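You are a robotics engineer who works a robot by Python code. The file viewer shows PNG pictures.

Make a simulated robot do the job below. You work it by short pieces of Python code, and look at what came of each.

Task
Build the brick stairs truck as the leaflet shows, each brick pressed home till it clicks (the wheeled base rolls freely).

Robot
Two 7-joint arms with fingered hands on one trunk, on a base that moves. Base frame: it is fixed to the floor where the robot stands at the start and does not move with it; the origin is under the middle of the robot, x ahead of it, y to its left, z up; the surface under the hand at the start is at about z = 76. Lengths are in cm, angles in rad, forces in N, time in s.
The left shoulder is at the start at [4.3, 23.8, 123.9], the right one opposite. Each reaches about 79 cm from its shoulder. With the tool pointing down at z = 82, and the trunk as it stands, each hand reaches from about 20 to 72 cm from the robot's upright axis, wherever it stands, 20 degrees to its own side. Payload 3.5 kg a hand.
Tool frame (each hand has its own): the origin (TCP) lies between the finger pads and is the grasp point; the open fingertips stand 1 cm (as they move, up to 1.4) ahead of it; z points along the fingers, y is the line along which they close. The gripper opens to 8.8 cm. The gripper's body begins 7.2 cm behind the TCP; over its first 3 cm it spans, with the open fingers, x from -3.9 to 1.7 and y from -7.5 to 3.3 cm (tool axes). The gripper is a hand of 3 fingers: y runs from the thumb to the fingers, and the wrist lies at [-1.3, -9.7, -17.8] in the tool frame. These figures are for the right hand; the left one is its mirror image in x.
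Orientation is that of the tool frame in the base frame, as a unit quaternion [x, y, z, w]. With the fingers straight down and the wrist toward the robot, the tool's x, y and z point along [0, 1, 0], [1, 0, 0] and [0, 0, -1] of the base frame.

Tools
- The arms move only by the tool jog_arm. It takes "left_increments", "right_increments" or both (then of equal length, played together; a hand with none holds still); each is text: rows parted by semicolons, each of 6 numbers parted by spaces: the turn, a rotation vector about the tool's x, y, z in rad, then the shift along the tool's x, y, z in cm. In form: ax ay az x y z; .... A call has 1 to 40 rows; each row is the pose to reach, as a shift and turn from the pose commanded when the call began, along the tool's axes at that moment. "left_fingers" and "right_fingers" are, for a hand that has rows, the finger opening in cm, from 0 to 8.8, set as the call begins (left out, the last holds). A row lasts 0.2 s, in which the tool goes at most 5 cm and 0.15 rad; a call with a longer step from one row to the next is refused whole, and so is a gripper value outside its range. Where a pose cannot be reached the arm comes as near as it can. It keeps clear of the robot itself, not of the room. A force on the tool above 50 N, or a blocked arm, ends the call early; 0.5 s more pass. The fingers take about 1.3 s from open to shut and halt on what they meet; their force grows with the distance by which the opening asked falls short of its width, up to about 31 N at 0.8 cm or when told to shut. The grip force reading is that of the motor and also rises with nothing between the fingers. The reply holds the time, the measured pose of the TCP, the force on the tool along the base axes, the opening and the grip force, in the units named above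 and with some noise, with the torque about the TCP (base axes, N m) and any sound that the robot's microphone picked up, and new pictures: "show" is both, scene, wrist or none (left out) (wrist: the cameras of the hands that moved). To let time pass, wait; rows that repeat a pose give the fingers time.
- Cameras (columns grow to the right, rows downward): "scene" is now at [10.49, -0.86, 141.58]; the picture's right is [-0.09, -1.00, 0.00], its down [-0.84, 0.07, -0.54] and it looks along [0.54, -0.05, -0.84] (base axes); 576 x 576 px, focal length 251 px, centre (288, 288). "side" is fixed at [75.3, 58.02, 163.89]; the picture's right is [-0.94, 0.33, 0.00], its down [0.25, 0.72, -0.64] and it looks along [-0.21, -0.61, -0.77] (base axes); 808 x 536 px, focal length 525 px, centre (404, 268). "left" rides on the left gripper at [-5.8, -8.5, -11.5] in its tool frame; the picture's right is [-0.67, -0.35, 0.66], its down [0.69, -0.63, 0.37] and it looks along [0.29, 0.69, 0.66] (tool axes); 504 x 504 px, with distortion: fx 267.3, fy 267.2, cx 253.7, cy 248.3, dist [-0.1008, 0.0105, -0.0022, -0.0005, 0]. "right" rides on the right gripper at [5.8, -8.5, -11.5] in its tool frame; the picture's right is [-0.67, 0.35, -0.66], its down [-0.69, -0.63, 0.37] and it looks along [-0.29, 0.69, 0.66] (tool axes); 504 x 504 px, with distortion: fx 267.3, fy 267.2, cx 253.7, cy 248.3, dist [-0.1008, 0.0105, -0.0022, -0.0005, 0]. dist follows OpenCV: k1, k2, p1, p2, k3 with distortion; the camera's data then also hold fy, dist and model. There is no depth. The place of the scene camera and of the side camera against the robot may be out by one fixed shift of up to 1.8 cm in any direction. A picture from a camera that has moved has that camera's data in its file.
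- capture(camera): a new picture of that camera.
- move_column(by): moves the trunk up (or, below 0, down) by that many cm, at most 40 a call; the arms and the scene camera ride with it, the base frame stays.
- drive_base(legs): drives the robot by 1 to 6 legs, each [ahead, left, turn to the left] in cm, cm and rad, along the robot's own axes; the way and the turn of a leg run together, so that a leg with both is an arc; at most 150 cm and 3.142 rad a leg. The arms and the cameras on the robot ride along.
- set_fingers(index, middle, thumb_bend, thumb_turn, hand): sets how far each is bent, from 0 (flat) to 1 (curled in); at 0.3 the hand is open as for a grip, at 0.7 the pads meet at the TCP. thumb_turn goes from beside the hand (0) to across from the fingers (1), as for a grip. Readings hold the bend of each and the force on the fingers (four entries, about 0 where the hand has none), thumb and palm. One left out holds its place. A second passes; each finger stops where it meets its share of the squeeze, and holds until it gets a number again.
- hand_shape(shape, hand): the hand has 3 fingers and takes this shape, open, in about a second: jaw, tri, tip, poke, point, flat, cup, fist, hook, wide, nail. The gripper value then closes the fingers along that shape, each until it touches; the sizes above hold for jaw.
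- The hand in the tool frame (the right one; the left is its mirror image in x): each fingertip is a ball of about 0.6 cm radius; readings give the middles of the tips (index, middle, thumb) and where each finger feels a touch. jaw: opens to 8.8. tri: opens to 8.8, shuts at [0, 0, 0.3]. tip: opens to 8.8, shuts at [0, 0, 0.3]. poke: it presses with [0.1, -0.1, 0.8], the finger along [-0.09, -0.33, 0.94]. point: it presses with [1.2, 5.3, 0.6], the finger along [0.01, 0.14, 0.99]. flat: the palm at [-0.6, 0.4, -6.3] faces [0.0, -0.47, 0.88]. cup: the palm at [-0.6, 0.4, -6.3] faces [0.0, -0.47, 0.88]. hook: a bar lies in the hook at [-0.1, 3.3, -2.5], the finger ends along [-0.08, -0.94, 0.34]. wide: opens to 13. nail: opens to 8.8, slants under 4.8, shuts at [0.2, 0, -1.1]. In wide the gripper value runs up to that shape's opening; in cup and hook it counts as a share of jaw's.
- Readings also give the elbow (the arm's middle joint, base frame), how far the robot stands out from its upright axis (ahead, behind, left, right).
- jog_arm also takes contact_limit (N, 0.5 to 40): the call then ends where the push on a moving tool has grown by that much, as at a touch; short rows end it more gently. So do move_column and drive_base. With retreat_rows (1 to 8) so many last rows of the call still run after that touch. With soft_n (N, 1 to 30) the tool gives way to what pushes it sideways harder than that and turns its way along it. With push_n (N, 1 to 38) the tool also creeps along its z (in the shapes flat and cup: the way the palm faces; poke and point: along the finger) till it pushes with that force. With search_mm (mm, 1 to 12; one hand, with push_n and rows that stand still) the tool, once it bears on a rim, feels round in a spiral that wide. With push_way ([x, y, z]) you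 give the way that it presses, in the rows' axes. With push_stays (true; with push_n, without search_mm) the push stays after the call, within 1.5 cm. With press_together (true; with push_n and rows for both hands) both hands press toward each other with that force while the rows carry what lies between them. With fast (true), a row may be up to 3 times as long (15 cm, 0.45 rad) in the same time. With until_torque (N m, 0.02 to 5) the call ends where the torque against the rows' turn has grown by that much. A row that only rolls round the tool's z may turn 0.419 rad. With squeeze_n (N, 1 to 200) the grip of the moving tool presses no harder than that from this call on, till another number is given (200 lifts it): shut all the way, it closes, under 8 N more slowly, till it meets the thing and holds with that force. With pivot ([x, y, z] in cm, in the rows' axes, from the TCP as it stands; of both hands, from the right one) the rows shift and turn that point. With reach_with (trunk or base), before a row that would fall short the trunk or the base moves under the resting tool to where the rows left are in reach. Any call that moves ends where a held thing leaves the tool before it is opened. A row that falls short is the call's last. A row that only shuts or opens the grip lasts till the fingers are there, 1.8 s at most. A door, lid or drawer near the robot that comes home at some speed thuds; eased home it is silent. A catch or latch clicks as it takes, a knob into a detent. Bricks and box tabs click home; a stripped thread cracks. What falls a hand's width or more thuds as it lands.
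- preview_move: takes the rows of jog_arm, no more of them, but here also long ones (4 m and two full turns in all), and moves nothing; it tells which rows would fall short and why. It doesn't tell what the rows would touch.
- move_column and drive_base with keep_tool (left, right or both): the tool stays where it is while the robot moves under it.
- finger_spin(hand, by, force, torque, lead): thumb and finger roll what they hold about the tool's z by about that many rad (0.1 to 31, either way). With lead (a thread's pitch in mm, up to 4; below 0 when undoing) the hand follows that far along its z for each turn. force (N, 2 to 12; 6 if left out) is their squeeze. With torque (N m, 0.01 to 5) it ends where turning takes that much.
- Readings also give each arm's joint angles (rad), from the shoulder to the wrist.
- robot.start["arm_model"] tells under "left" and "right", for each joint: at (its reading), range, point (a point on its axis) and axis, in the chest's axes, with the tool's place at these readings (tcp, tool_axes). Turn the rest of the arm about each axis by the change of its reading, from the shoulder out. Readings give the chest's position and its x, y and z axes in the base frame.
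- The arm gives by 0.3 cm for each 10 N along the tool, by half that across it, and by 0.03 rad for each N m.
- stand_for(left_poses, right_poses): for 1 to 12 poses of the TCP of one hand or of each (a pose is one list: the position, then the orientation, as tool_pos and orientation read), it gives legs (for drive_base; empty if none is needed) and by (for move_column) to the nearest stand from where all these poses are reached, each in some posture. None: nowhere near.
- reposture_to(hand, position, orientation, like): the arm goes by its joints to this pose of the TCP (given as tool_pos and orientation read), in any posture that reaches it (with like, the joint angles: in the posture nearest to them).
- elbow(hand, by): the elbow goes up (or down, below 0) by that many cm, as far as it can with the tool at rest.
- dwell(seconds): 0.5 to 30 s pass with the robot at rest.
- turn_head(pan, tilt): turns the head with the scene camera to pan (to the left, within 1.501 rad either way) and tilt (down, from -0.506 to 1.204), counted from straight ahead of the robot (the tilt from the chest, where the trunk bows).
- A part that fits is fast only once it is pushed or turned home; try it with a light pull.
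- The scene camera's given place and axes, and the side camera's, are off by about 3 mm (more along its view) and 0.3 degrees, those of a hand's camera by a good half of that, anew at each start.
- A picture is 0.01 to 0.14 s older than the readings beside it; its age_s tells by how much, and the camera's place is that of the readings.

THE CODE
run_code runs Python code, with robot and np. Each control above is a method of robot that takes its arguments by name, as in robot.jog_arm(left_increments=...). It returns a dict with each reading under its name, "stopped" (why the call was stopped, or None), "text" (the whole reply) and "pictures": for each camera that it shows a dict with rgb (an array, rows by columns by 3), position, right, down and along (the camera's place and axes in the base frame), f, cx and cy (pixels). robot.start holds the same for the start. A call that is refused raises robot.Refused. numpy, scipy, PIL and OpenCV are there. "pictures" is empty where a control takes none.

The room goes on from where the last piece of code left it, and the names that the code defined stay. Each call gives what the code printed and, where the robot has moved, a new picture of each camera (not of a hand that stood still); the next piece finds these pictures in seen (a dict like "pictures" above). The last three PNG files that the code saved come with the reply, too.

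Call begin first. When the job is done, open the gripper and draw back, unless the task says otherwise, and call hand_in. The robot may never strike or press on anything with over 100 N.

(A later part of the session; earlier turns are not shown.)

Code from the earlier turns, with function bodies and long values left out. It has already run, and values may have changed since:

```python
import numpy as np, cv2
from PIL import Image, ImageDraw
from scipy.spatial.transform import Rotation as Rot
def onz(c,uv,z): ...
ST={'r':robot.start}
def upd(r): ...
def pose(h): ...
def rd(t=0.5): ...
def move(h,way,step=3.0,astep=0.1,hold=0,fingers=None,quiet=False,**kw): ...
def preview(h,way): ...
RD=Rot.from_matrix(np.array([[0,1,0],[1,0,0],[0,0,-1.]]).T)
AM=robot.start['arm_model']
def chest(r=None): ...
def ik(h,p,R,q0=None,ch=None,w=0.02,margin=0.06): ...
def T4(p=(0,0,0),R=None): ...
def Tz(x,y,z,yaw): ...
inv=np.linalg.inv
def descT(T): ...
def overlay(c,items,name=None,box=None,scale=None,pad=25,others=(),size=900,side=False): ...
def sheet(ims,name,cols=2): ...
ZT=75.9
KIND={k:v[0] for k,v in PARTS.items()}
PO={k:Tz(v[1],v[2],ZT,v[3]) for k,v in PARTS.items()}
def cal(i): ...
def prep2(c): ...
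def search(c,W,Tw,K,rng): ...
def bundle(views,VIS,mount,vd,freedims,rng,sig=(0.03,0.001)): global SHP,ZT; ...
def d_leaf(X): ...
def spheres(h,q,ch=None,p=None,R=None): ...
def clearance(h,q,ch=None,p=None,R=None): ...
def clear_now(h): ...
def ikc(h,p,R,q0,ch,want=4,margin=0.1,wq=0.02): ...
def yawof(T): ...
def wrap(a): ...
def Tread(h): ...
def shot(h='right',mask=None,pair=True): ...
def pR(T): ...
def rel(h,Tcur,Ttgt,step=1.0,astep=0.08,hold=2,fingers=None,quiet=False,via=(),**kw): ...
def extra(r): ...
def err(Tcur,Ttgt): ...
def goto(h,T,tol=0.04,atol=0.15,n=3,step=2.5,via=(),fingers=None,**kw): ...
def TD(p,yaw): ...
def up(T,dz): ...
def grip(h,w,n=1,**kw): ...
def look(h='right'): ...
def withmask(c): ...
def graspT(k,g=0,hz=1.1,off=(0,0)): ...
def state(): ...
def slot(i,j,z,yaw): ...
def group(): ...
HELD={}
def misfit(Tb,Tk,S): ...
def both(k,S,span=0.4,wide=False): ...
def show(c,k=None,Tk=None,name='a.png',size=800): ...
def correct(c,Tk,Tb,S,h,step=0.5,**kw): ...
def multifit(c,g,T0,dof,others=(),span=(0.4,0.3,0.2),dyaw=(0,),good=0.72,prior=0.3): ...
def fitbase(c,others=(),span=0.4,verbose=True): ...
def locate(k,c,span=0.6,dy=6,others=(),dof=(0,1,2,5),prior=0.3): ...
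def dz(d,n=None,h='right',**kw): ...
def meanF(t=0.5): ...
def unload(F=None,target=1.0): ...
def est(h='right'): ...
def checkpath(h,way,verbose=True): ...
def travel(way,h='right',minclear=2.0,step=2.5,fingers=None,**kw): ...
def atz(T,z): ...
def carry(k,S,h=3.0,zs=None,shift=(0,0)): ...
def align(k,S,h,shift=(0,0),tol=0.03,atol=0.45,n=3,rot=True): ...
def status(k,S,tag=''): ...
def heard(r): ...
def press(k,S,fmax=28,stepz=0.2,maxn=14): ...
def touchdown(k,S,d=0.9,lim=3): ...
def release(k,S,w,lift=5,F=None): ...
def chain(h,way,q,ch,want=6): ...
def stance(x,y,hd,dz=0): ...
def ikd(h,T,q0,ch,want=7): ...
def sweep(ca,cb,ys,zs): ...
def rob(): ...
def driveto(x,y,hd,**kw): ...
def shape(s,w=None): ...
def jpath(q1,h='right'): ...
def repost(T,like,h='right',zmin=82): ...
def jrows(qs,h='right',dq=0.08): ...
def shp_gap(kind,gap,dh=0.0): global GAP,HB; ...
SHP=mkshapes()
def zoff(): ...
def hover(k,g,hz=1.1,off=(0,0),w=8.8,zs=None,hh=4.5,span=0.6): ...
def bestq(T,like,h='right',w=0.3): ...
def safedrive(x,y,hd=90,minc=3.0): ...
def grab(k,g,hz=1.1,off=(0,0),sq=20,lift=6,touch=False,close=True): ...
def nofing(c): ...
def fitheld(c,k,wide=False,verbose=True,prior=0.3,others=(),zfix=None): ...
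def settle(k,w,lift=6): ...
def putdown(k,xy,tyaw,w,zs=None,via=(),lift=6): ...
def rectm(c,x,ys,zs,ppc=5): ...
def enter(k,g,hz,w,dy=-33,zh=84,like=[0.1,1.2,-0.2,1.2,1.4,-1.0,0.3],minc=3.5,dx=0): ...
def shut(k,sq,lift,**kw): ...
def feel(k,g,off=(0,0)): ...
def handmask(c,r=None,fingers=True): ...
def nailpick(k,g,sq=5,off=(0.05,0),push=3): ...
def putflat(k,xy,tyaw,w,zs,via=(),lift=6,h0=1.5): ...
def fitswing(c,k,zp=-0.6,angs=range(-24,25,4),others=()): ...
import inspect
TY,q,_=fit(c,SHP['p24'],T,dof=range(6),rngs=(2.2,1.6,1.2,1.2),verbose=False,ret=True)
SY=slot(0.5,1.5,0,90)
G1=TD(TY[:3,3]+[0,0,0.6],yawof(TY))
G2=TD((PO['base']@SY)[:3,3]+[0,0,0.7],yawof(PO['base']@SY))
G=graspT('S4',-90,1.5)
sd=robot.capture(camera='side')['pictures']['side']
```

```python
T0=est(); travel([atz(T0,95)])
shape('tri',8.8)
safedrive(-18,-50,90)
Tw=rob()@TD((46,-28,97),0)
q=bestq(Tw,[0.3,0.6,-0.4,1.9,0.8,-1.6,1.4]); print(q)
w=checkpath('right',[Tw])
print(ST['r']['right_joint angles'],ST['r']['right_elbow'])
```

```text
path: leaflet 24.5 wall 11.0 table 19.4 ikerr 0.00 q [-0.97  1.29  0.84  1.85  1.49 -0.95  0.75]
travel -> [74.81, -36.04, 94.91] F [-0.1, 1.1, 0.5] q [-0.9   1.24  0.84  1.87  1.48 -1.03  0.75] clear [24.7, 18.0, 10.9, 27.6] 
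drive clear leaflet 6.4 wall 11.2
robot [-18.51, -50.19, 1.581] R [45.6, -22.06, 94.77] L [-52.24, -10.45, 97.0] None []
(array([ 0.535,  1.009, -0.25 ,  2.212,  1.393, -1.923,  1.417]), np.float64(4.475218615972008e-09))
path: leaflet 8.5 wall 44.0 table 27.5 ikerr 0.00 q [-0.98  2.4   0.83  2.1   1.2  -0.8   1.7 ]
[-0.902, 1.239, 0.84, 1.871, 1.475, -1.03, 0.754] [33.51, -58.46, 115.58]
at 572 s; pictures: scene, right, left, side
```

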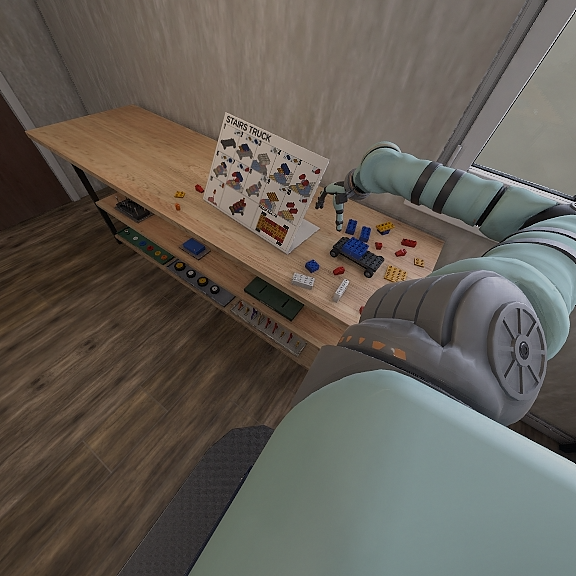

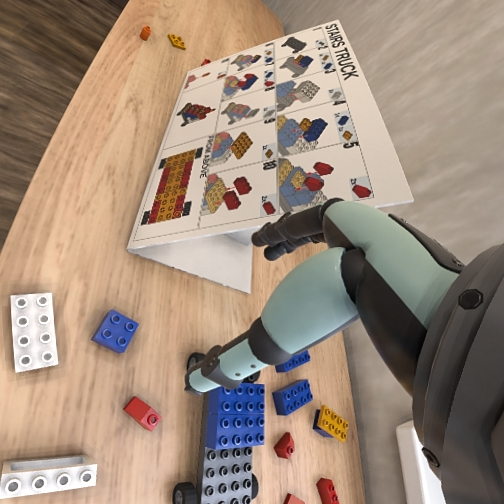

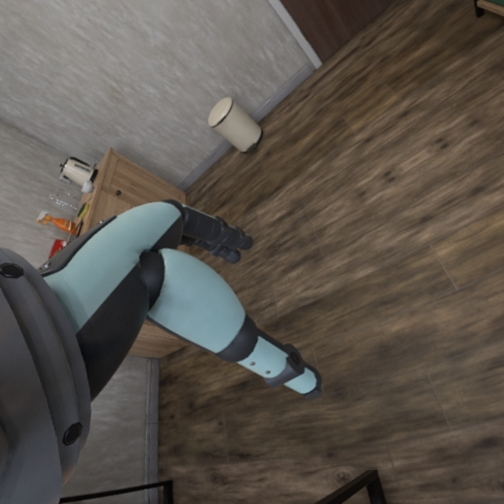

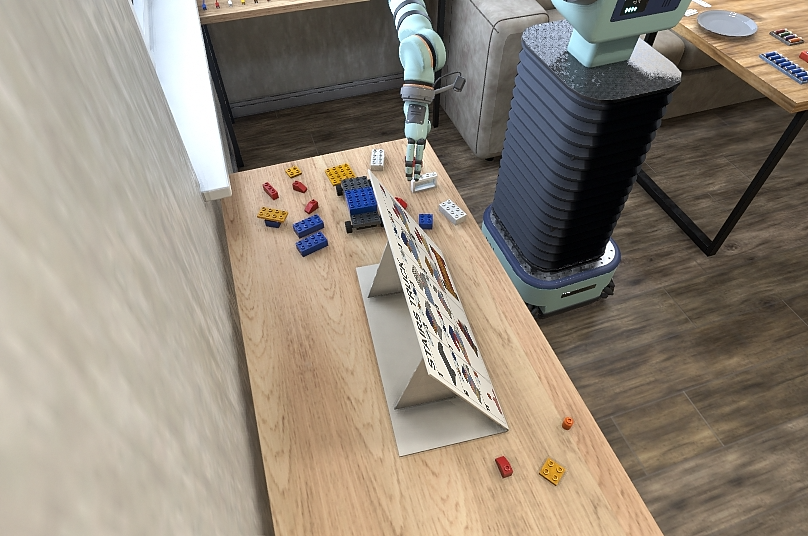

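```python
safedrive(-18,-48,0)
Tw=rob()@TD((48,-26,95),-10)
repost(Tw,[0.4,0.6,-0.45,1.95,0.9,-1.8,1.5])
print(ST['r']['right_joint angles'],ST['r']['right_elbow'])
upd(robot.turn_head(pan=-0.3,tilt=0.9))
safedrive(-5,-16,0)
```

```text
drive clear leaflet 6.6 wall 33.1
robot [-17.35, -47.81, 0.009] R [10.3, -111.72, 94.84] L [22.49, -13.81, 97.03] None []
target q [ 0.56  0.72 -0.23  2.13  1.25 -2.2   1.56] e 0.00
joint path: leaflet 58.8 wall 53.2 min tcp z 86.3 range [  10.2 -111.5   86.3] [ 30.9 -73.4  95.1]
[31.0, -73.26, 95.03] [0.569, 0.754, -0.251, 2.143, 1.278, -2.197, 1.59] None []
[0.569, 0.754, -0.251, 2.143, 1.278, -2.197, 1.59] [3.16, -89.91, 98.3]
drive clear leaflet 16.4 wall 41.2
robot [-5.19, -16.49, -0.005] R [43.18, -41.6, 95.02] L [35.25, 18.1, 96.94] None []
at 586 s; pictures: scene, right, left, side
```

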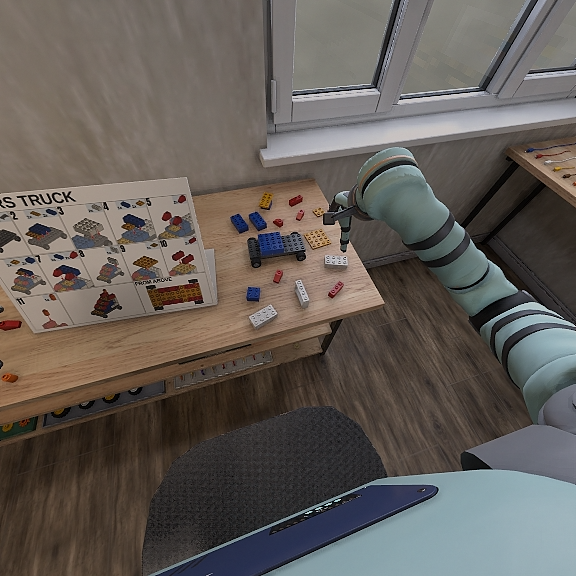

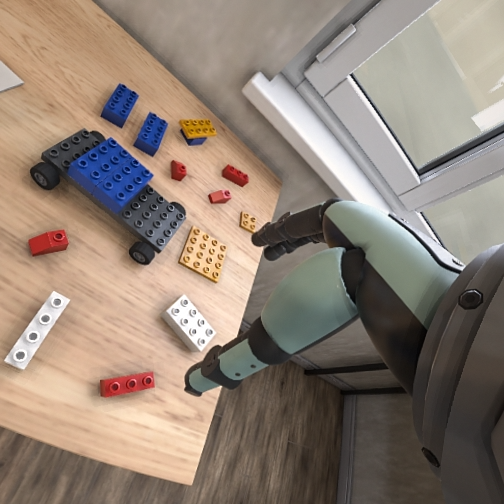

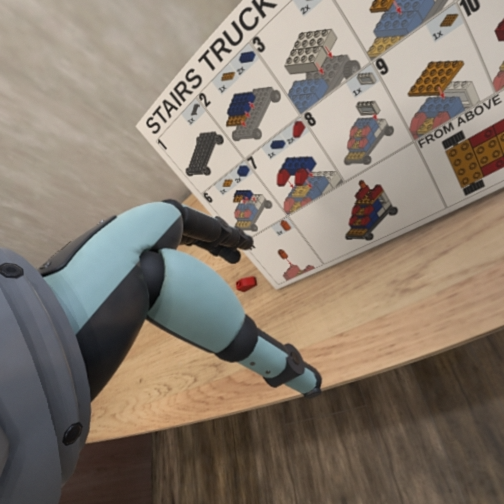

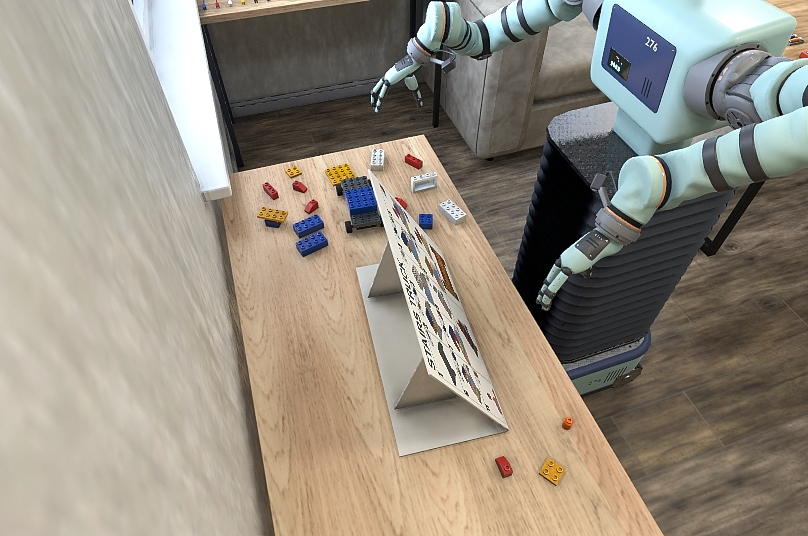

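```python
safedrive(9,-14,0)
G=TD(PO['YP24'][:3,3]+[0,0,0.6],yawof(PO['YP24']))
T0=est(); travel([atz(T0,89),atz(G,89),up(G,4.5)])
for w in (7.5,6.3,5.8,8.2):
    grip('right',w); r=rd(0.5); print(w,r['right_width'],r['right_fingertips'])
def fit6(k,c,span=0.5,others=(),verbose=True):
    sh=SHP[KIND[k]]; T,q=multifit(c,sh,PO[k],range(6),others,span=(span,span,0.2),dyaw=(-2,0,2))
    if verbose: print(k,descT(T),'q %.2f'%q,'moved',T[:3,3]-PO[k][:3,3])
    PO[k]=T; ST['qk']=q; return T
c=look(); fit6('YP24',c); locate('BB1',c,span=0.5,dy=4,others=[(SHP['p24'],PO['YP24'])],dof=(0,1,5))
overlay(c,[(SHP['p24'],PO['YP24']),(SHP['b22'],PO['BB1'])],'a.png',size=600,side=True)
```

```text
drive clear leaflet 4.5 wall 27.0
robot [9.18, -14.05, -0.002] R [57.7, -38.99, 94.8] L [49.75, 20.55, 96.79] None []
path: leaflet 11.5 wall 8.2 table 14.3 ikerr 0.00 q [ 1.03  0.35 -0.54  0.95  0.62 -1.53  1.53]
travel -> [76.49, -34.03, 83.27] F [0.2, 1.2, 0.6] q [ 1.02  0.35 -0.52  0.96  0.61 -1.54  1.52] clear [11.9, 11.0, 8.2, 16.0] 
7.5 7.43 [[0.68, 4.32, 0.31], [-0.67, 4.3, 0.3], [0.05, -4.4, 0.23]]
6.3 6.18 [[0.73, 3.7, 0.31], [-0.73, 3.79, 0.29], [-0.06, -3.8, 0.22]]
5.8 5.7 [[0.73, 3.53, 0.32], [-0.82, 3.53, 0.27], [-0.04, -3.61, 0.26]]
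8.2 8.04 [[0.67, 4.49, 0.34], [-0.73, 4.76, 0.32], [0.05, -4.81, 0.21]]
YP24 p=[ 76.368 -33.997  77.896] yaw=-31.20 pitch=-2.73 roll=1.31 q 0.79 moved [-0.067 -0.054 -0.144]
BB1 p=[ 76.296 -33.861  75.847] yaw=-31.64 pitch=0.00 roll=0.00 q 0.90 moved [-0.117  0.091  0.   ] -0.91
at 599 s; pictures: scene, right, left, side, a.png
```

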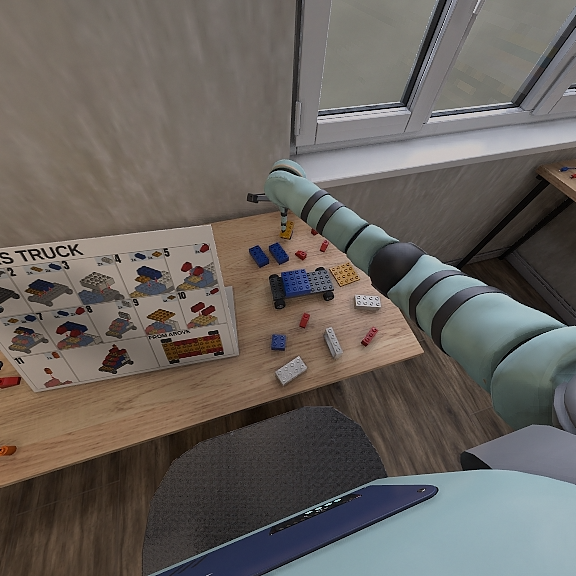

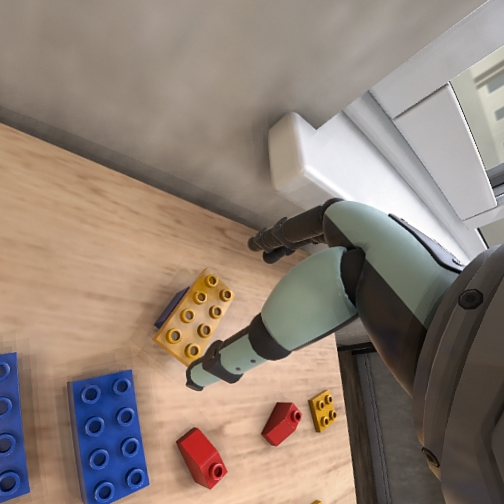

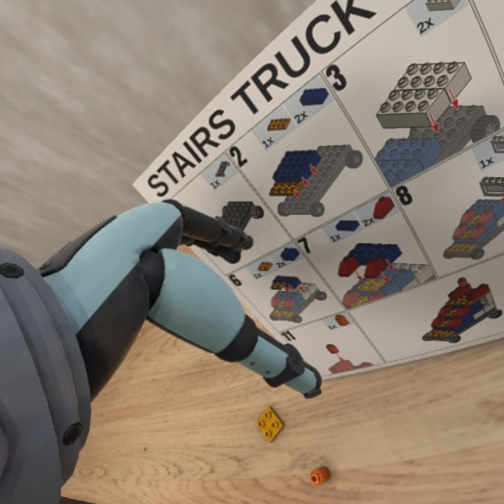

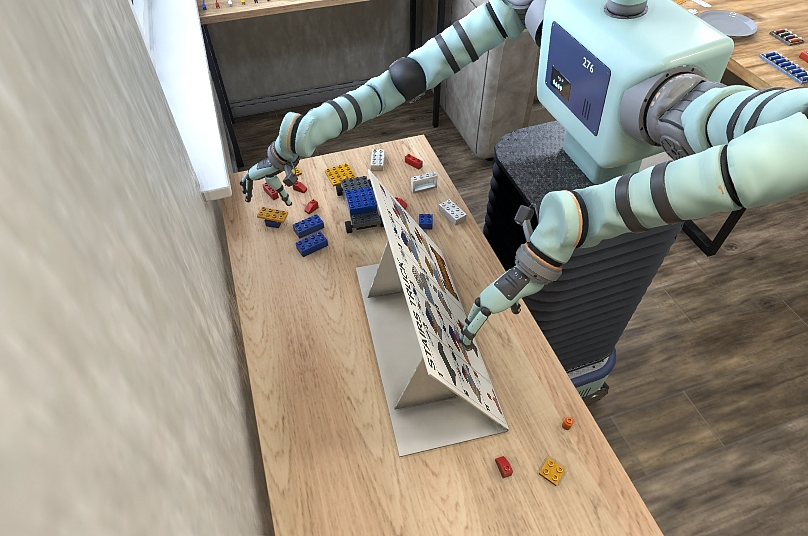

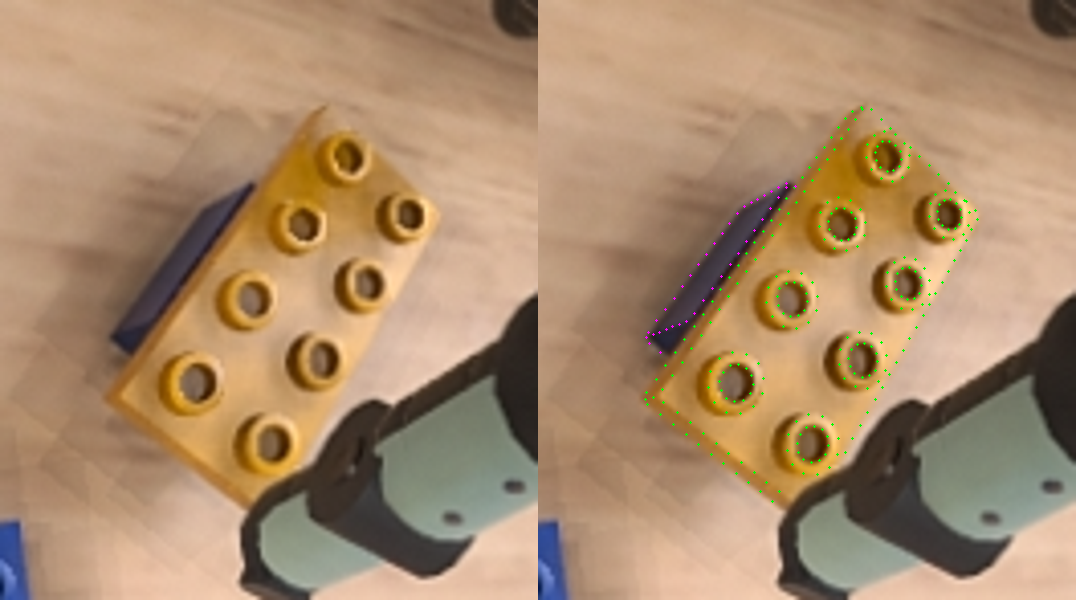

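```python
p,R=pose('left'); r=preview('left',[(p+[-8,3,2],None)])
move('left',[(p+[-8,3,2],None)]); print(clear_now('left'))
k='YP24'; ZB=78.0
def Gplate(Tk): return Tk@T4((0,0,0.32+0.27))@T4(R=RD)
zs=[]
for h in (2.0,0.8,0,0):
    c=look(); zs+= [c['tool'][2,3],ST['r']['right_tool_pos'][2]]; zs=zs[-6:]
    e=c['tool'][2,3]-np.mean(zs); c['position']=c['position']-[0,0,e]; c['tool']=up(c['tool'],-e)
    Tk=fit6(k,c,0.3).copy(); 
    # slide along the view ray to the assumed height
    v=Tk[:3,3]-c['position']; Tk2=Tk.copy(); Tk2[2,3]=ZB
    Tk2,q=multifit(c,SHP['p24'],Tk2,(0,1,3,4,5),span=(0.2,0.2,0)); print('   fixed z',descT(Tk2),round(q,2))
    G=up(Gplate(Tk2),h); dp,da=err(c['tool'],G); print('   go',dp,da)
    r=rel('right',c['tool'],G,step=0.4,contact_limit=2.5,quiet=True); assert not r['stopped']
    zs=[z+dp[2] for z in zs]
c=look(); Tk=fit6(k,c,0.3); print('in tool',(inv(c['tool'])@Tk).round(3), c['tool'][2,3],ST['r']['right_tool_pos'])
overlay(c,[(SHP['p24'],PO['YP24'])],'a.png',size=600,side=True,pad=40)
```

```text
left hand would fall short: row 2 (row 2: joint 1, 4 at its end (1 is at the shoulder); short by 0.8 cm and 0.0 rad; the last pose is in reach with the trunk moved by 5.0 cm; with reach_with the robot looks for a place from which the rows are in reach)
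left fingertips at the last pose, as now bent (base frame): [[46.4, 24.4, 98.7], [46.1, 25.8, 98.6], [36.7, 22.3, 98.8]]
left t 600.8 pos [42.41, 23.43, 98.79] z [-0.     0.003 -1.   ] y [0.965 0.261 0.   ] F [0.4, -0.6, -0.9] M [0.0, 0.02, -0.03] w 8.77 gf 0.0 stop None {}
(np.float64(11.3), 16, np.float64(41.8), np.float64(31.3))
YP24 p=[ 76.374 -34.179  78.032] yaw=-31.29 pitch=-2.85 roll=1.64 q 0.79 moved [ 0.006 -0.183  0.135]
   fixed z p=[ 76.383 -34.199  78.001] yaw=-31.25 pitch=-3.04 roll=1.59 0.79
   go [-0.11  -0.134 -2.721] [ 0.056 -3.321 -0.32 ]
YP24 p=[ 76.4   -34.049  78.   ] yaw=-31.25 pitch=-2.74 roll=1.11 q 0.77 moved [ 0.027  0.13  -0.032]
   fixed z p=[ 76.4   -34.049  78.   ] yaw=-31.25 pitch=-2.74 roll=1.11 0.77
   go [ 0.053 -0.108 -1.147] [-0.118  0.412  0.123]
YP24 p=[ 76.424 -33.981  78.026] yaw=-31.40 pitch=-2.52 roll=1.51 q 0.73 moved [0.023 0.068 0.026]
   fixed z p=[ 76.437 -34.002  78.001] yaw=-31.35 pitch=-2.69 roll=1.48 0.73
   go [ 0.073  0.082 -0.77 ] [0.083 0.152 0.067]
YP24 p=[ 76.454 -33.967  78.055] yaw=-31.47 pitch=-2.38 roll=1.24 q 0.72 moved [0.03  0.014 0.029]
   fixed z p=[ 76.484 -34.012  78.002] yaw=-31.40 pitch=-2.72 roll=1.24 0.7
   go [ 0.006 -0.073  0.029] [-0.113 -0.273  0.015]
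YP24 p=[ 76.474 -33.999  77.941] yaw=-31.28 pitch=-2.59 roll=1.12 q 0.74 moved [ 0.02  -0.032 -0.114]
in tool [[ 0.     1.     0.002  0.038]
 [ 1.    -0.     0.004 -0.007]
 [ 0.004  0.002 -1.     0.612]
 [ 0.     0.     0.     1.   ]] 78.55247900735853 [76.31, -34.06, 78.57]
at 606 s; pictures: scene, right, left, side, a.png
```

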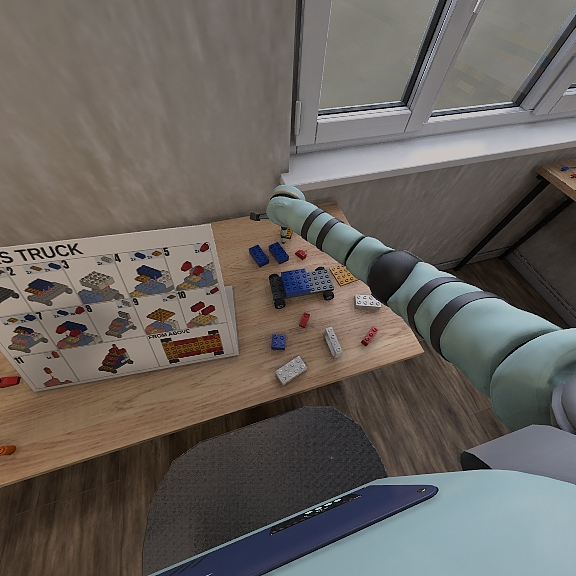

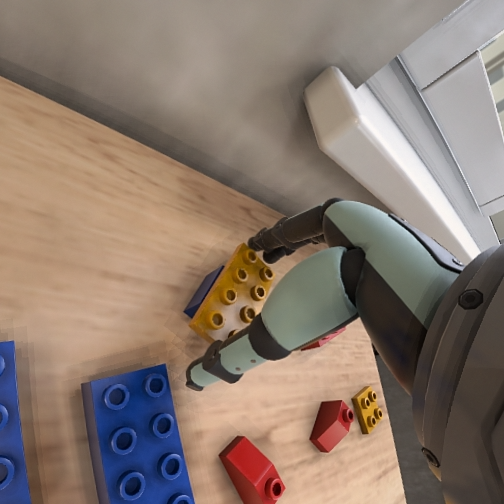

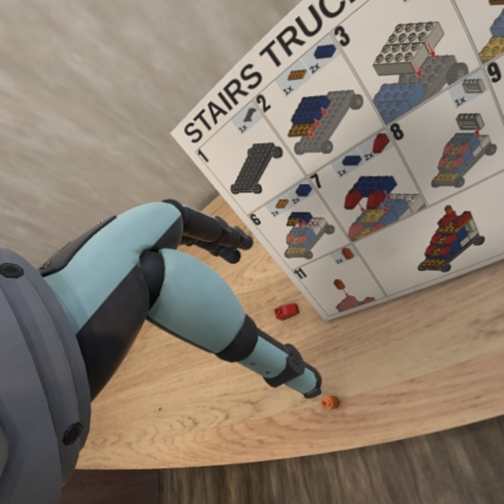

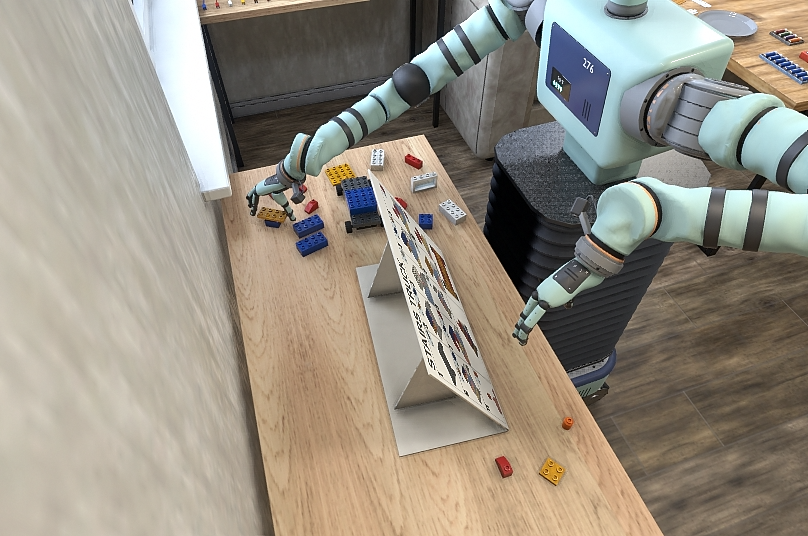

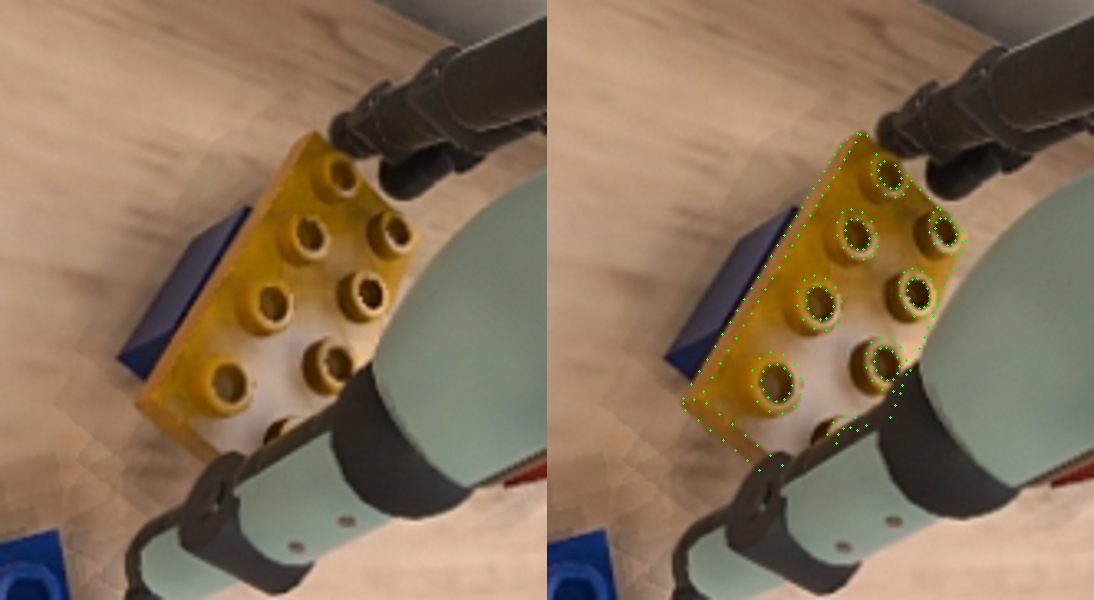

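```python
HELD[k]=inv(c['tool'])@PO[k]
grip('right',0,squeeze_n=12)
for i in range(8):
    r=rd(0.5); ff=r['right_finger forces']
    if ff[4]>9 and min(ff[0],ff[1])>2.5: break
print('grip',i,r['right_width'],ff,r.get('right_touch'),r['right_mean force'],r['right_fingertips'])
c=look(); Tk=fitheld(c,k)
if ff[4]>8:
    dz(-0.8,4); meanF(); c=look(); Tk=fitheld(c,k); print(ST['r'].get('right_touch'))
    im1=overlay(c,[(SHP['p24'],Tk),(SHP['b22'],PO['BB1'])],size=500,side=True,pad=30)
    im1.save('a.png')
```

```text
grip 7 6.19 [1.6, 8.5, 0.1, 0.1, 10.0, 0.0] [[0.71, 3.31, -0.13], [-0.79, 3.46, 0.35], [0.12, -2.92, 0.32]] [-0.01, -0.29, 0.46] [[0.78, 3.94, 0.51], [-0.71, 3.69, 0.21], [0.09, -3.39, 0.33]]
held YP24 in tool [0.042 0.277 0.541] up [-0.027  0.006 -1.   ] change [0.283 0.003 0.072] [ 1.63  0.15 -1.41] q 0.79
  F [0.11, -0.09, -0.12] M [0.0, 0.03, 0.02] fingers [1.5, 8.5, 0.1, 0.0, 9.9, 0.0] 
held YP24 in tool [0.042 0.282 0.543] up [-0.032  0.005 -0.999] change [ 0.005  0.    -0.002] [ 0.33 -0.05 -0.01] q 0.80
[[0.74, 3.38, -0.21], [-0.69, 3.37, 0.28], [0.01, -3.02, 0.36]]
at 613 s; pictures: scene, right, side, a.png
```

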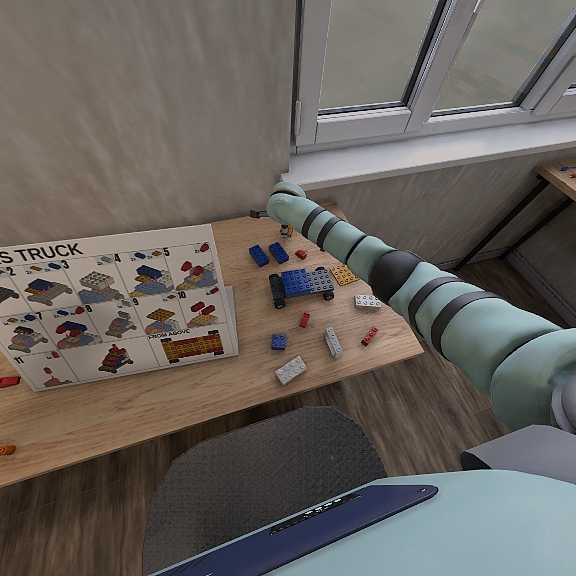

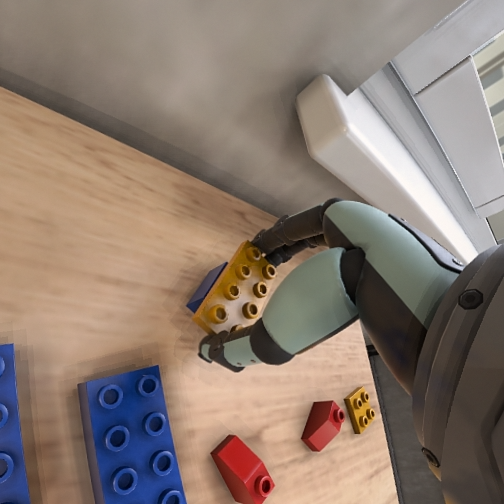

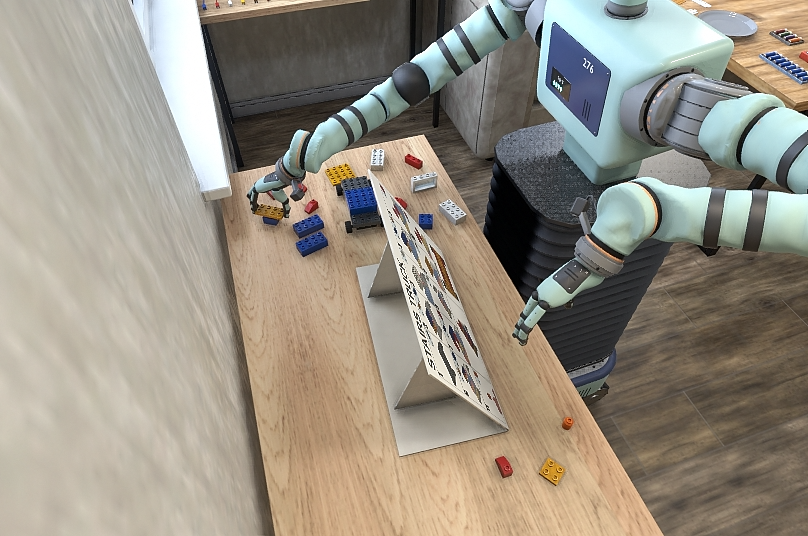

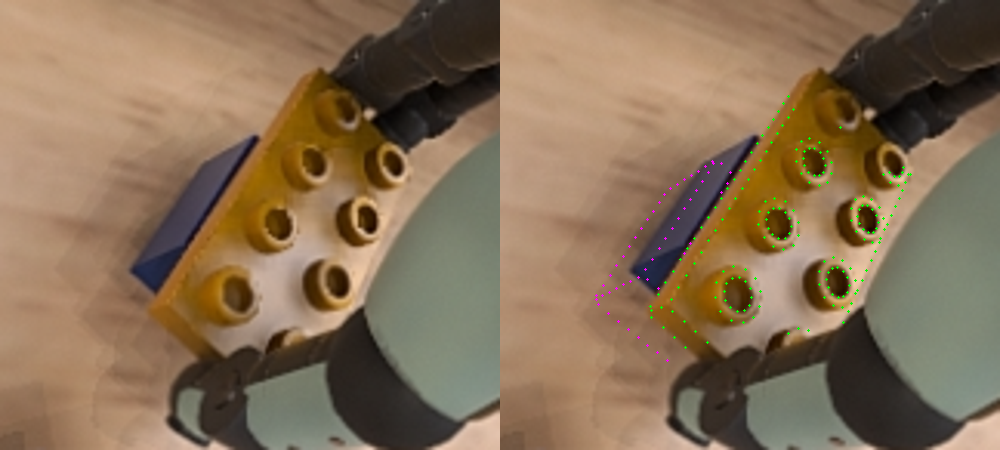

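```python
def fitbb(c,Tk,D0):
    cc=nofing(c); T,q=multifit(cc,SHP['b22'],Tk@D0,range(6),[(SHP['p24'],Tk)],span=(0.2,0.2,0.2),dyaw=(0,))
    D=inv(Tk)@T; print('  BB1 in plate',descT(D),'q %.2f'%q,'abs z %.2f'%(T[2,3]-ZT)); return D
D0=T4((0,0,-2.2))
c=look(); Tk=fitheld(c,k); DB=fitbb(c,Tk,D0)
ims=[Image.fromarray(c['rgb']).crop((170,225,290,345)).resize((720,720),Image.BICUBIC)]
r=rd(12); print(extra(r),r['right_finger forces'])
c=look(); Tk=fitheld(c,k); DB=fitbb(c,Tk,D0)
ims+=[Image.fromarray(c['rgb']).crop((170,225,290,345)).resize((720,720),Image.BICUBIC)]
sheet(ims,'a.png')
```

```text
held YP24 in tool [0.042 0.281 0.544] up [-0.032  0.006 -0.999] change [-0.    -0.001 -0.001] [-0.03  0.04 -0.02] q 0.77
  BB1 in plate p=[ 0.    -0.081 -2.34 ] yaw=0.13 pitch=1.54 roll=-1.32 q 1.00 abs z 0.63
[] [1.4, 8.7, 0.1, 0.0, 10.2, 0.2]
held YP24 in tool [0.043 0.288 0.561] up [-0.037  0.003 -0.999] change [ 0.007  0.001 -0.017] [ 0.32 -0.16 -0.09] q 0.83
  BB1 in plate p=[-0.015 -0.081 -2.336] yaw=0.08 pitch=1.91 roll=-1.37 q 1.00 abs z 0.62
at 625 s; pictures: scene, side, a.png
```

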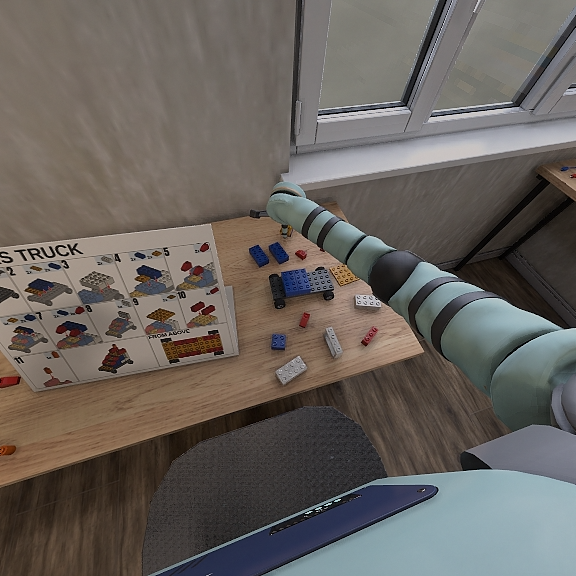

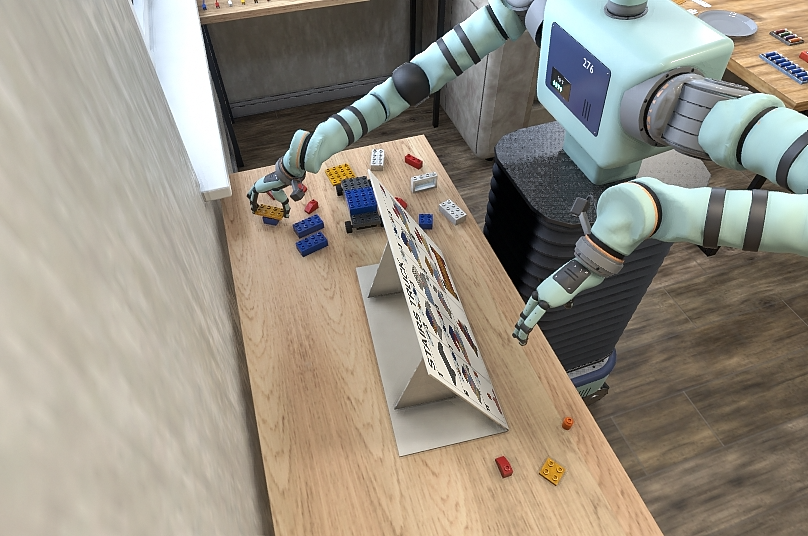

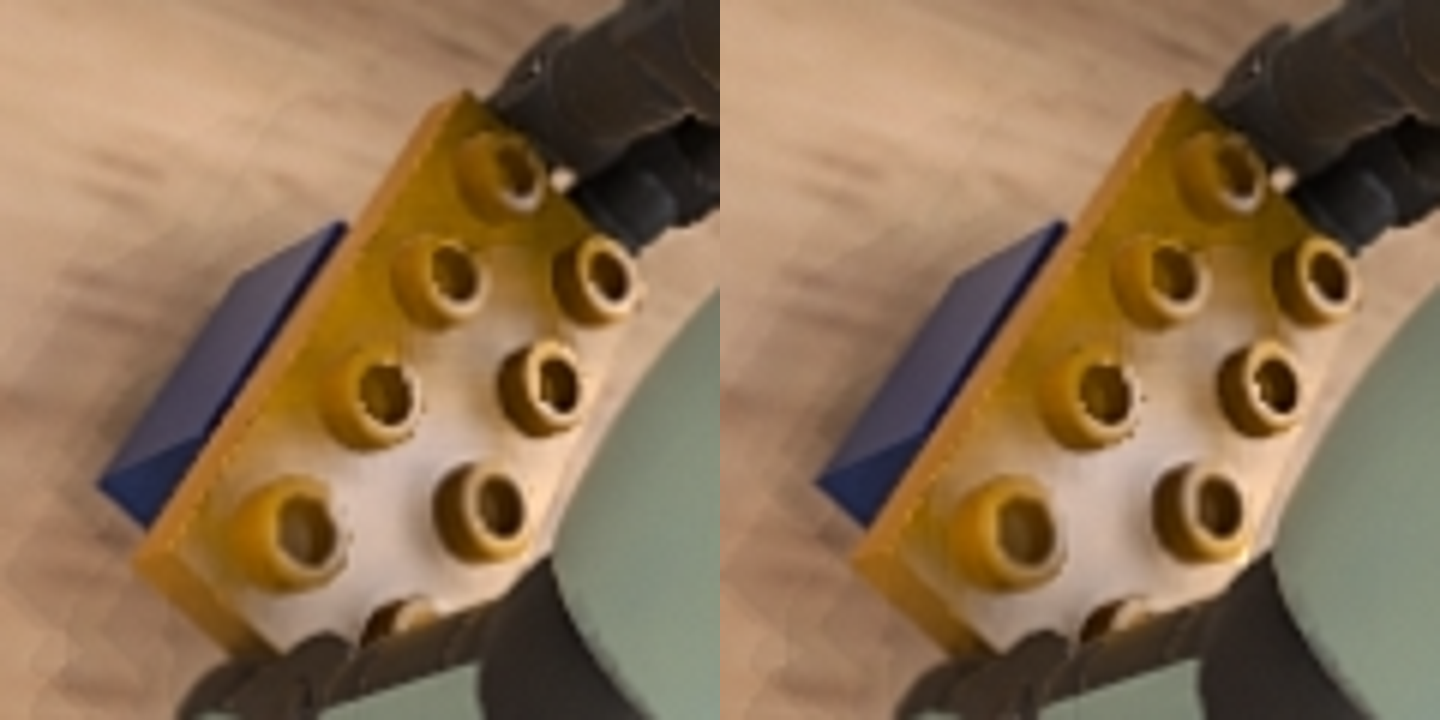

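```python
TH=28
RL=np.array([[0,0,-1.],[1,0,0],[0,-1,0]]).T
def sepposes(x,y,yaw=0,th=TH,h=2.0):
    B=Tz(x,y,ZT+h,yaw)@T4(R=Rot.from_euler('x',th,degrees=True))
    return B, B@T4((0,0,2.85))@T4(R=RD), B@T4((0,0,0.85))@T4(R=RL)@T4((0,0,-0.3))
print(np.round(AM['left']['range'],2))
for st in [(-12,0,0,-6),(-12,-8,0,-6),(-16,0,0,-6),(-12,0,0,-12),(-8,0,0,-12),(-12,8,0,-12)]:
  for yaw in (0,15):
    B,TR,TL=sepposes(36.5,0,yaw); ch=stance(*st)
    q,e,a,b=ikc('right',*pR(TR),[0.6,0.55,-0.6,1.9,0.8,-1.7,1.5],ch); s=f'{st} {yaw} R {q.round(2)} e{e:.2f} c{a:.1f}'
    best=None
    for q0 in ([0.6,0.55,-0.6,1.9,0.8,-1.0,1.5],[-0.5,2.3,0.27,2.33,1.09,-0.86,2.03],[0.5,0.8,-0.3,1.8,0,-0.5,0.5]):
        q,e,a,b=ikc('left',*pR(TL),q0,ch); s+=f'\n     L {q.round(2)} e{e:.2f} c{a:.1f} tab {clearance("left",q,ch)[2].min():.1f}'
    print(s)
print(ST['r']['left_joint angles'])
```

```text
[[-1.15  2.97]
 [-0.4   2.57]
 [-2.57  2.57]
 [ 0.03  2.51]
 [-2.86  2.86]
 [-2.86  2.86]
 [-3.    3.  ]]
(-12, 0, 0, -6) 0 R [ 0.58  0.45 -0.78  1.76  0.63 -1.18  1.53] e0.00 c4.5
     L [ 0.51  0.52 -0.86  1.52  0.79 -0.26  1.23] e0.01 c3.5 tab 2.3
     L [-1.05  2.47  0.79  2.24  0.23 -0.26  2.9 ] e25.67 c20.8 tab 20.9
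     L [ 0.45  0.46 -0.76  1.52  0.97 -0.33  1.  ] e0.01 c3.5 tab 2.3
(-12, 0, 0, -6) 15 R [ 0.61  0.47 -0.73  1.66  0.92 -1.06  1.08] e0.00 c4.0
     L [ 0.3   0.32 -0.67  1.62  0.16 -0.46  1.72] e0.00 c4.4 tab 2.3
     L [-1.05  2.47  0.81  2.24  0.42 -0.35  2.9 ] e26.02 c20.3 tab 20.7
     L [ 0.21  0.18 -0.49  1.62  0.43 -0.5   1.27] e0.00 c4.4 tab 2.3
(-12, -8, 0, -6) 0 R [ 0.82  0.36 -1.05  1.61  0.57 -1.18  1.85] e0.00 c4.5
     L [ 0.4   0.65 -0.72  1.56  1.52 -0.3   0.52] e0.01 c3.5 tab 2.3
     L [-1.05  2.47  0.71  2.17  0.18 -0.22  2.9 ] e21.84 c18.3 tab 18.9
     L [ 0.35  0.58 -0.62  1.55  1.5  -0.4   0.51] e0.01 c3.5 tab 2.3
(-12, -8, 0, -6) 15 R [ 0.82  0.38 -0.98  1.54  0.79 -0.99  1.36] e0.00 c4.0
     L [ 0.22  0.48 -0.56  1.68  0.53 -0.38  1.39] e0.00 c4.4 tab 2.3
     L [-1.05  2.47  0.72  2.18  0.38 -0.31  2.9 ] e22.05 c17.9 tab 18.7
     L [ 0.2   0.43 -0.5   1.68  0.64 -0.41  1.23] e0.00 c4.4 tab 2.3
(-16, 0, 0, -6) 0 R [ 0.7   0.46 -0.83  1.6   0.69 -1.08  1.51] e0.00 c4.5
     L [ 0.63  0.5  -0.91  1.36  1.13 -0.2   0.94] e0.01 c3.5 tab 2.3
     L [-1.05  2.47  0.8   2.18  0.24 -0.24  2.9 ] e27.07 c23.0 tab 21.7
     L [ 0.55  0.42 -0.74  1.35  1.25 -0.33  0.73] e0.01 c3.5 tab 2.3
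(-16, 0, 0, -6) 15 R [ 0.72  0.45 -0.74  1.49  1.   -0.99  0.98] e0.00 c4.0
     L [ 0.41  0.31 -0.66  1.48  0.25 -0.41  1.66] e0.00 c4.4 tab 2.3
     L [-1.05  2.47  0.82  2.19  0.42 -0.33  2.9 ] e27.28 c22.5 tab 21.5
     L [ 0.35  0.22 -0.53  1.48  0.44 -0.44  1.34] e0.00 c4.4 tab 2.3
(-12, 0, 0, -12) 0 R [ 0.66  0.5  -0.73  1.96  0.77 -1.44  1.66] e0.00 c4.5
     L [ 0.46  0.52 -0.67  1.79  0.79 -0.56  1.33] e0.01 c3.5 tab 2.3
     L [-1.05  2.47  0.89  2.23  0.26 -0.28  2.9 ] e19.87 c16.2 tab 16.0
     L [ 0.4   0.43 -0.57  1.79  0.89 -0.64  1.17] e0.01 c3.5 tab 2.3
(-12, 0, 0, -12) 15 R [ 0.67  0.5  -0.64  1.87  1.   -1.31  1.23] e0.00 c4.0
     L [ 0.32  0.37 -0.62  1.88  0.26 -0.71  1.77] e0.00 c4.4 tab 2.3
     L [-1.05  2.47  0.91  2.24  0.45 -0.39  2.9 ] e20.41 c15.7 tab 15.9
     L [ 0.26  0.26 -0.52  1.88  0.37 -0.73  1.54] e0.00 c4.4 tab 2.3
(-8, 0, 0, -12) 0 R [ 0.58  0.5  -0.75  2.1   0.72 -1.52  1.73] e0.00 c4.5
     L [ 0.34  0.52 -0.66  1.92  0.7  -0.6   1.38] e0.01 c3.5 tab 2.3
     L [-1.05  2.47  0.88  2.29  0.26 -0.31  2.9 ] e18.79 c14.3 tab 15.4
     L [ 0.28  0.43 -0.58  1.92  0.79 -0.67  1.23] e0.01 c3.5 tab 2.3
(-8, 0, 0, -12) 15 R [ 0.58  0.51 -0.65  2.02  0.95 -1.38  1.31] e0.00 c4.0
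     L [ 0.29  0.46 -0.74  2.    0.1  -0.75  2.01] e0.00 c4.4 tab 2.3
     L [-1.05  2.47  0.9   2.3   0.45 -0.42  2.9 ] e19.54 c13.8 tab 15.2
     L [ 0.14  0.26 -0.55  2.    0.3  -0.75  1.57] e0.00 c4.4 tab 2.3
(-12, 8, 0, -12) 0 R [ 0.47  0.57 -0.48  2.04  0.89 -1.41  1.4 ] e0.00 c4.5
     L [ 0.5   0.28 -0.7   1.68  0.59 -0.64  1.42] e0.01 c3.5 tab 2.3
     L [-1.05  2.47  0.97  2.28  0.31 -0.31  2.9 ] e24.87 c18.9 tab 18.2
     L [ 0.42  0.16 -0.57  1.68  0.69 -0.72  1.2 ] e0.01 c3.5 tab 2.3
(-12, 8, 0, -12) 15 R [ 0.51  0.57 -0.41  1.93  1.16 -1.36  1.  ] e0.00 c4.0
     L [ 0.39  0.16 -0.7   1.75  0.08 -0.77  1.87] e0.00 c4.4 tab 2.3
     L [-1.05  2.47  0.99  2.29  0.49 -0.41  2.9 ] e25.46 c18.3 tab 18.0
     L [ 0.33  0.07 -0.62  1.75  0.14 -0.76  1.68] e0.00 c4.4 tab 2.3
[-1.164, 1.721, 1.073, 2.519, 1.253, -1.22, 1.693]
at 625 s; pictures: none, as the robot has not moved
```

```python
grip('right',0,squeeze_n=18); r=rd(1.0); print(r['right_finger forces'],r.get('right_touch'))
c=look(); Tk=fitheld(c,k); DB=fitbb(c,Tk,D0)
T0=est()
travel([atz(T0,87),TD((59,-34,87),0)],step=2.0)
c=look(); Tk=fitheld(c,k); DB=fitbb(c,Tk,D0)
safedrive(-12,-5,0)
c=look(); Tk=fitheld(c,k); DB=fitbb(c,Tk,D0)
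```

```text
[3.7, 11.5, 0.0, 0.0, 15.5, 0.0] [[0.64, 3.45, -0.17], [-0.72, 3.37, 0.33], [0.06, -3.02, 0.3]]
held YP24 in tool [0.007 0.275 0.584] up [-0.029  0.008 -1.   ] change [-0.013 -0.037 -0.021] [-0.47  0.26  0.83] q 0.79
  BB1 in plate p=[ 0.013 -0.079 -2.361] yaw=0.16 pitch=1.81 roll=-1.13 q 0.96 abs z 0.57
path: leaflet 10.0 wall 8.5 table 12.4 ikerr 0.00 q [ 0.49  0.59 -0.36  1.99  0.93 -1.84  1.23]
travel -> [59.05, -33.99, 87.05] F [0.0, -0.3, 0.3] q [ 0.54  0.69 -0.46  2.    0.97 -1.78  1.32] clear [12.4, 18.0, 25.0, 14.7] 
held YP24 in tool [0.086 0.25  0.516] up [-0.03   0.015 -0.999] change [-0.026  0.08   0.065] [ 0.    0.4  -0.72] q 0.81
  BB1 in plate p=[ 0.018 -0.053 -2.32 ] yaw=0.40 pitch=1.46 roll=-0.92 q 0.97 abs z 8.42
drive clear leaflet 11.4 wall 25.0
robot [-12.33, -4.48, 0.0] R [37.42, -24.7, 87.13] L [20.75, 32.47, 98.61] None []
held YP24 in tool [0.027 0.277 0.509] up [-0.013  0.02  -1.   ] change [ 0.028 -0.058  0.009] [-0.98  0.3  -0.47] q 0.80
  BB1 in plate p=[ 0.063 -0.083 -2.376] yaw=0.52 pitch=0.74 roll=-1.29 q 0.94 abs z 8.26
at 646 s; pictures: scene, right, left, side
```

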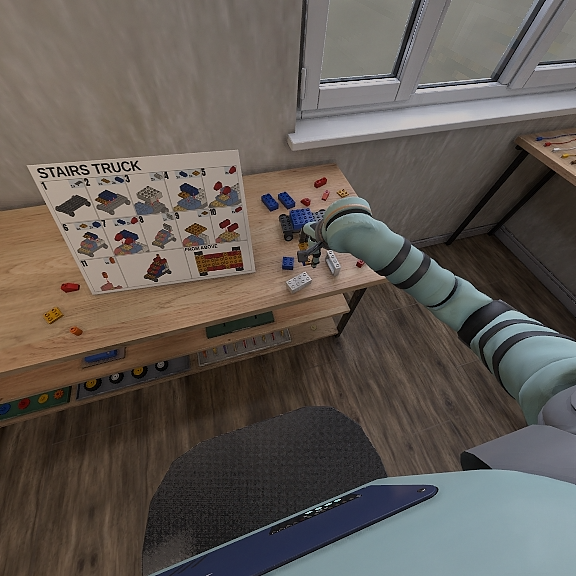

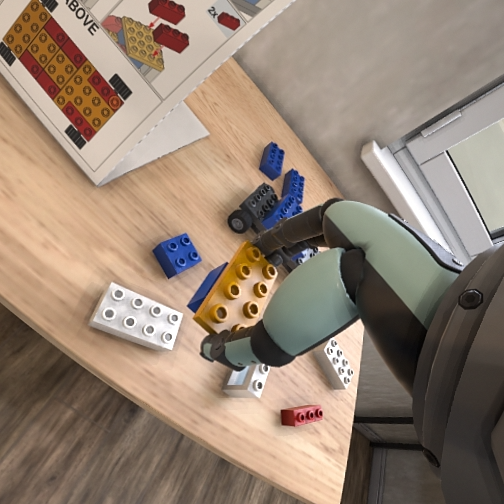

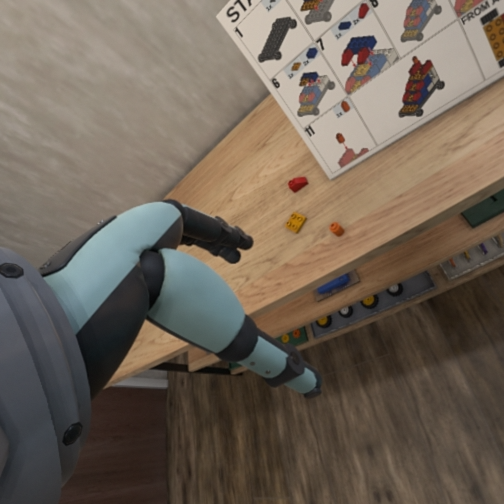

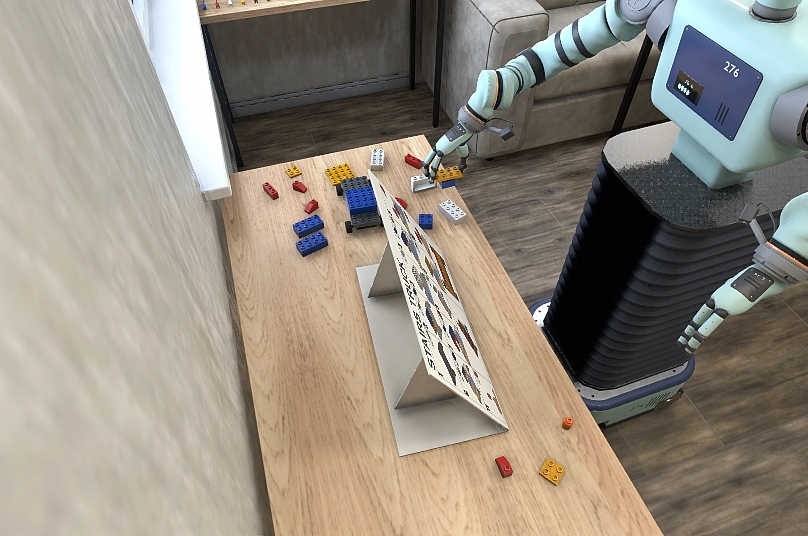

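```python
travel([TD((36.3,-6,87),3)],step=2.0)
upd(robot.hand_shape(shape='tip',hand='left')); grip('left',5.0)
print(ST['r']['left_fingertips'])
B,TR,TL=sepposes(36,-2,4)
TLp=T4((-6,22,17))@TL
q,e=ik('left',*pR(TLp),[0.3,0.6,-0.6,2.0,0.8,-0.9,1.3]); print(q.round(2),e); jpath(q,'left')
```

```text
path: leaflet 7.1 wall 46.9 table 19.5 ikerr 0.00 q [ 1.02  0.49 -1.05  1.82  1.01 -1.87  1.87]
travel -> [36.42, -6.06, 87.16] F [0.0, 0.2, -0.4] q [ 0.75  0.25 -0.72  1.82  0.8  -2.03  1.58] clear [7.8, 16.0, 47.6, 19.8] 
[[0.14, 3.01, 0.28], [0.78, -0.3, -3.97], [0.05, -3.16, 0.26]]
[-0.01  1.18 -0.12  2.1   1.83 -0.52  0.75] 2.010771452784648e-06
joint path: leaflet 19.5 wall 54.2 min tcp z 95.3 range [20.5 19.9 95.3] [30.  33.1 98.8]
at 651 s; pictures: scene, right, left, side
```

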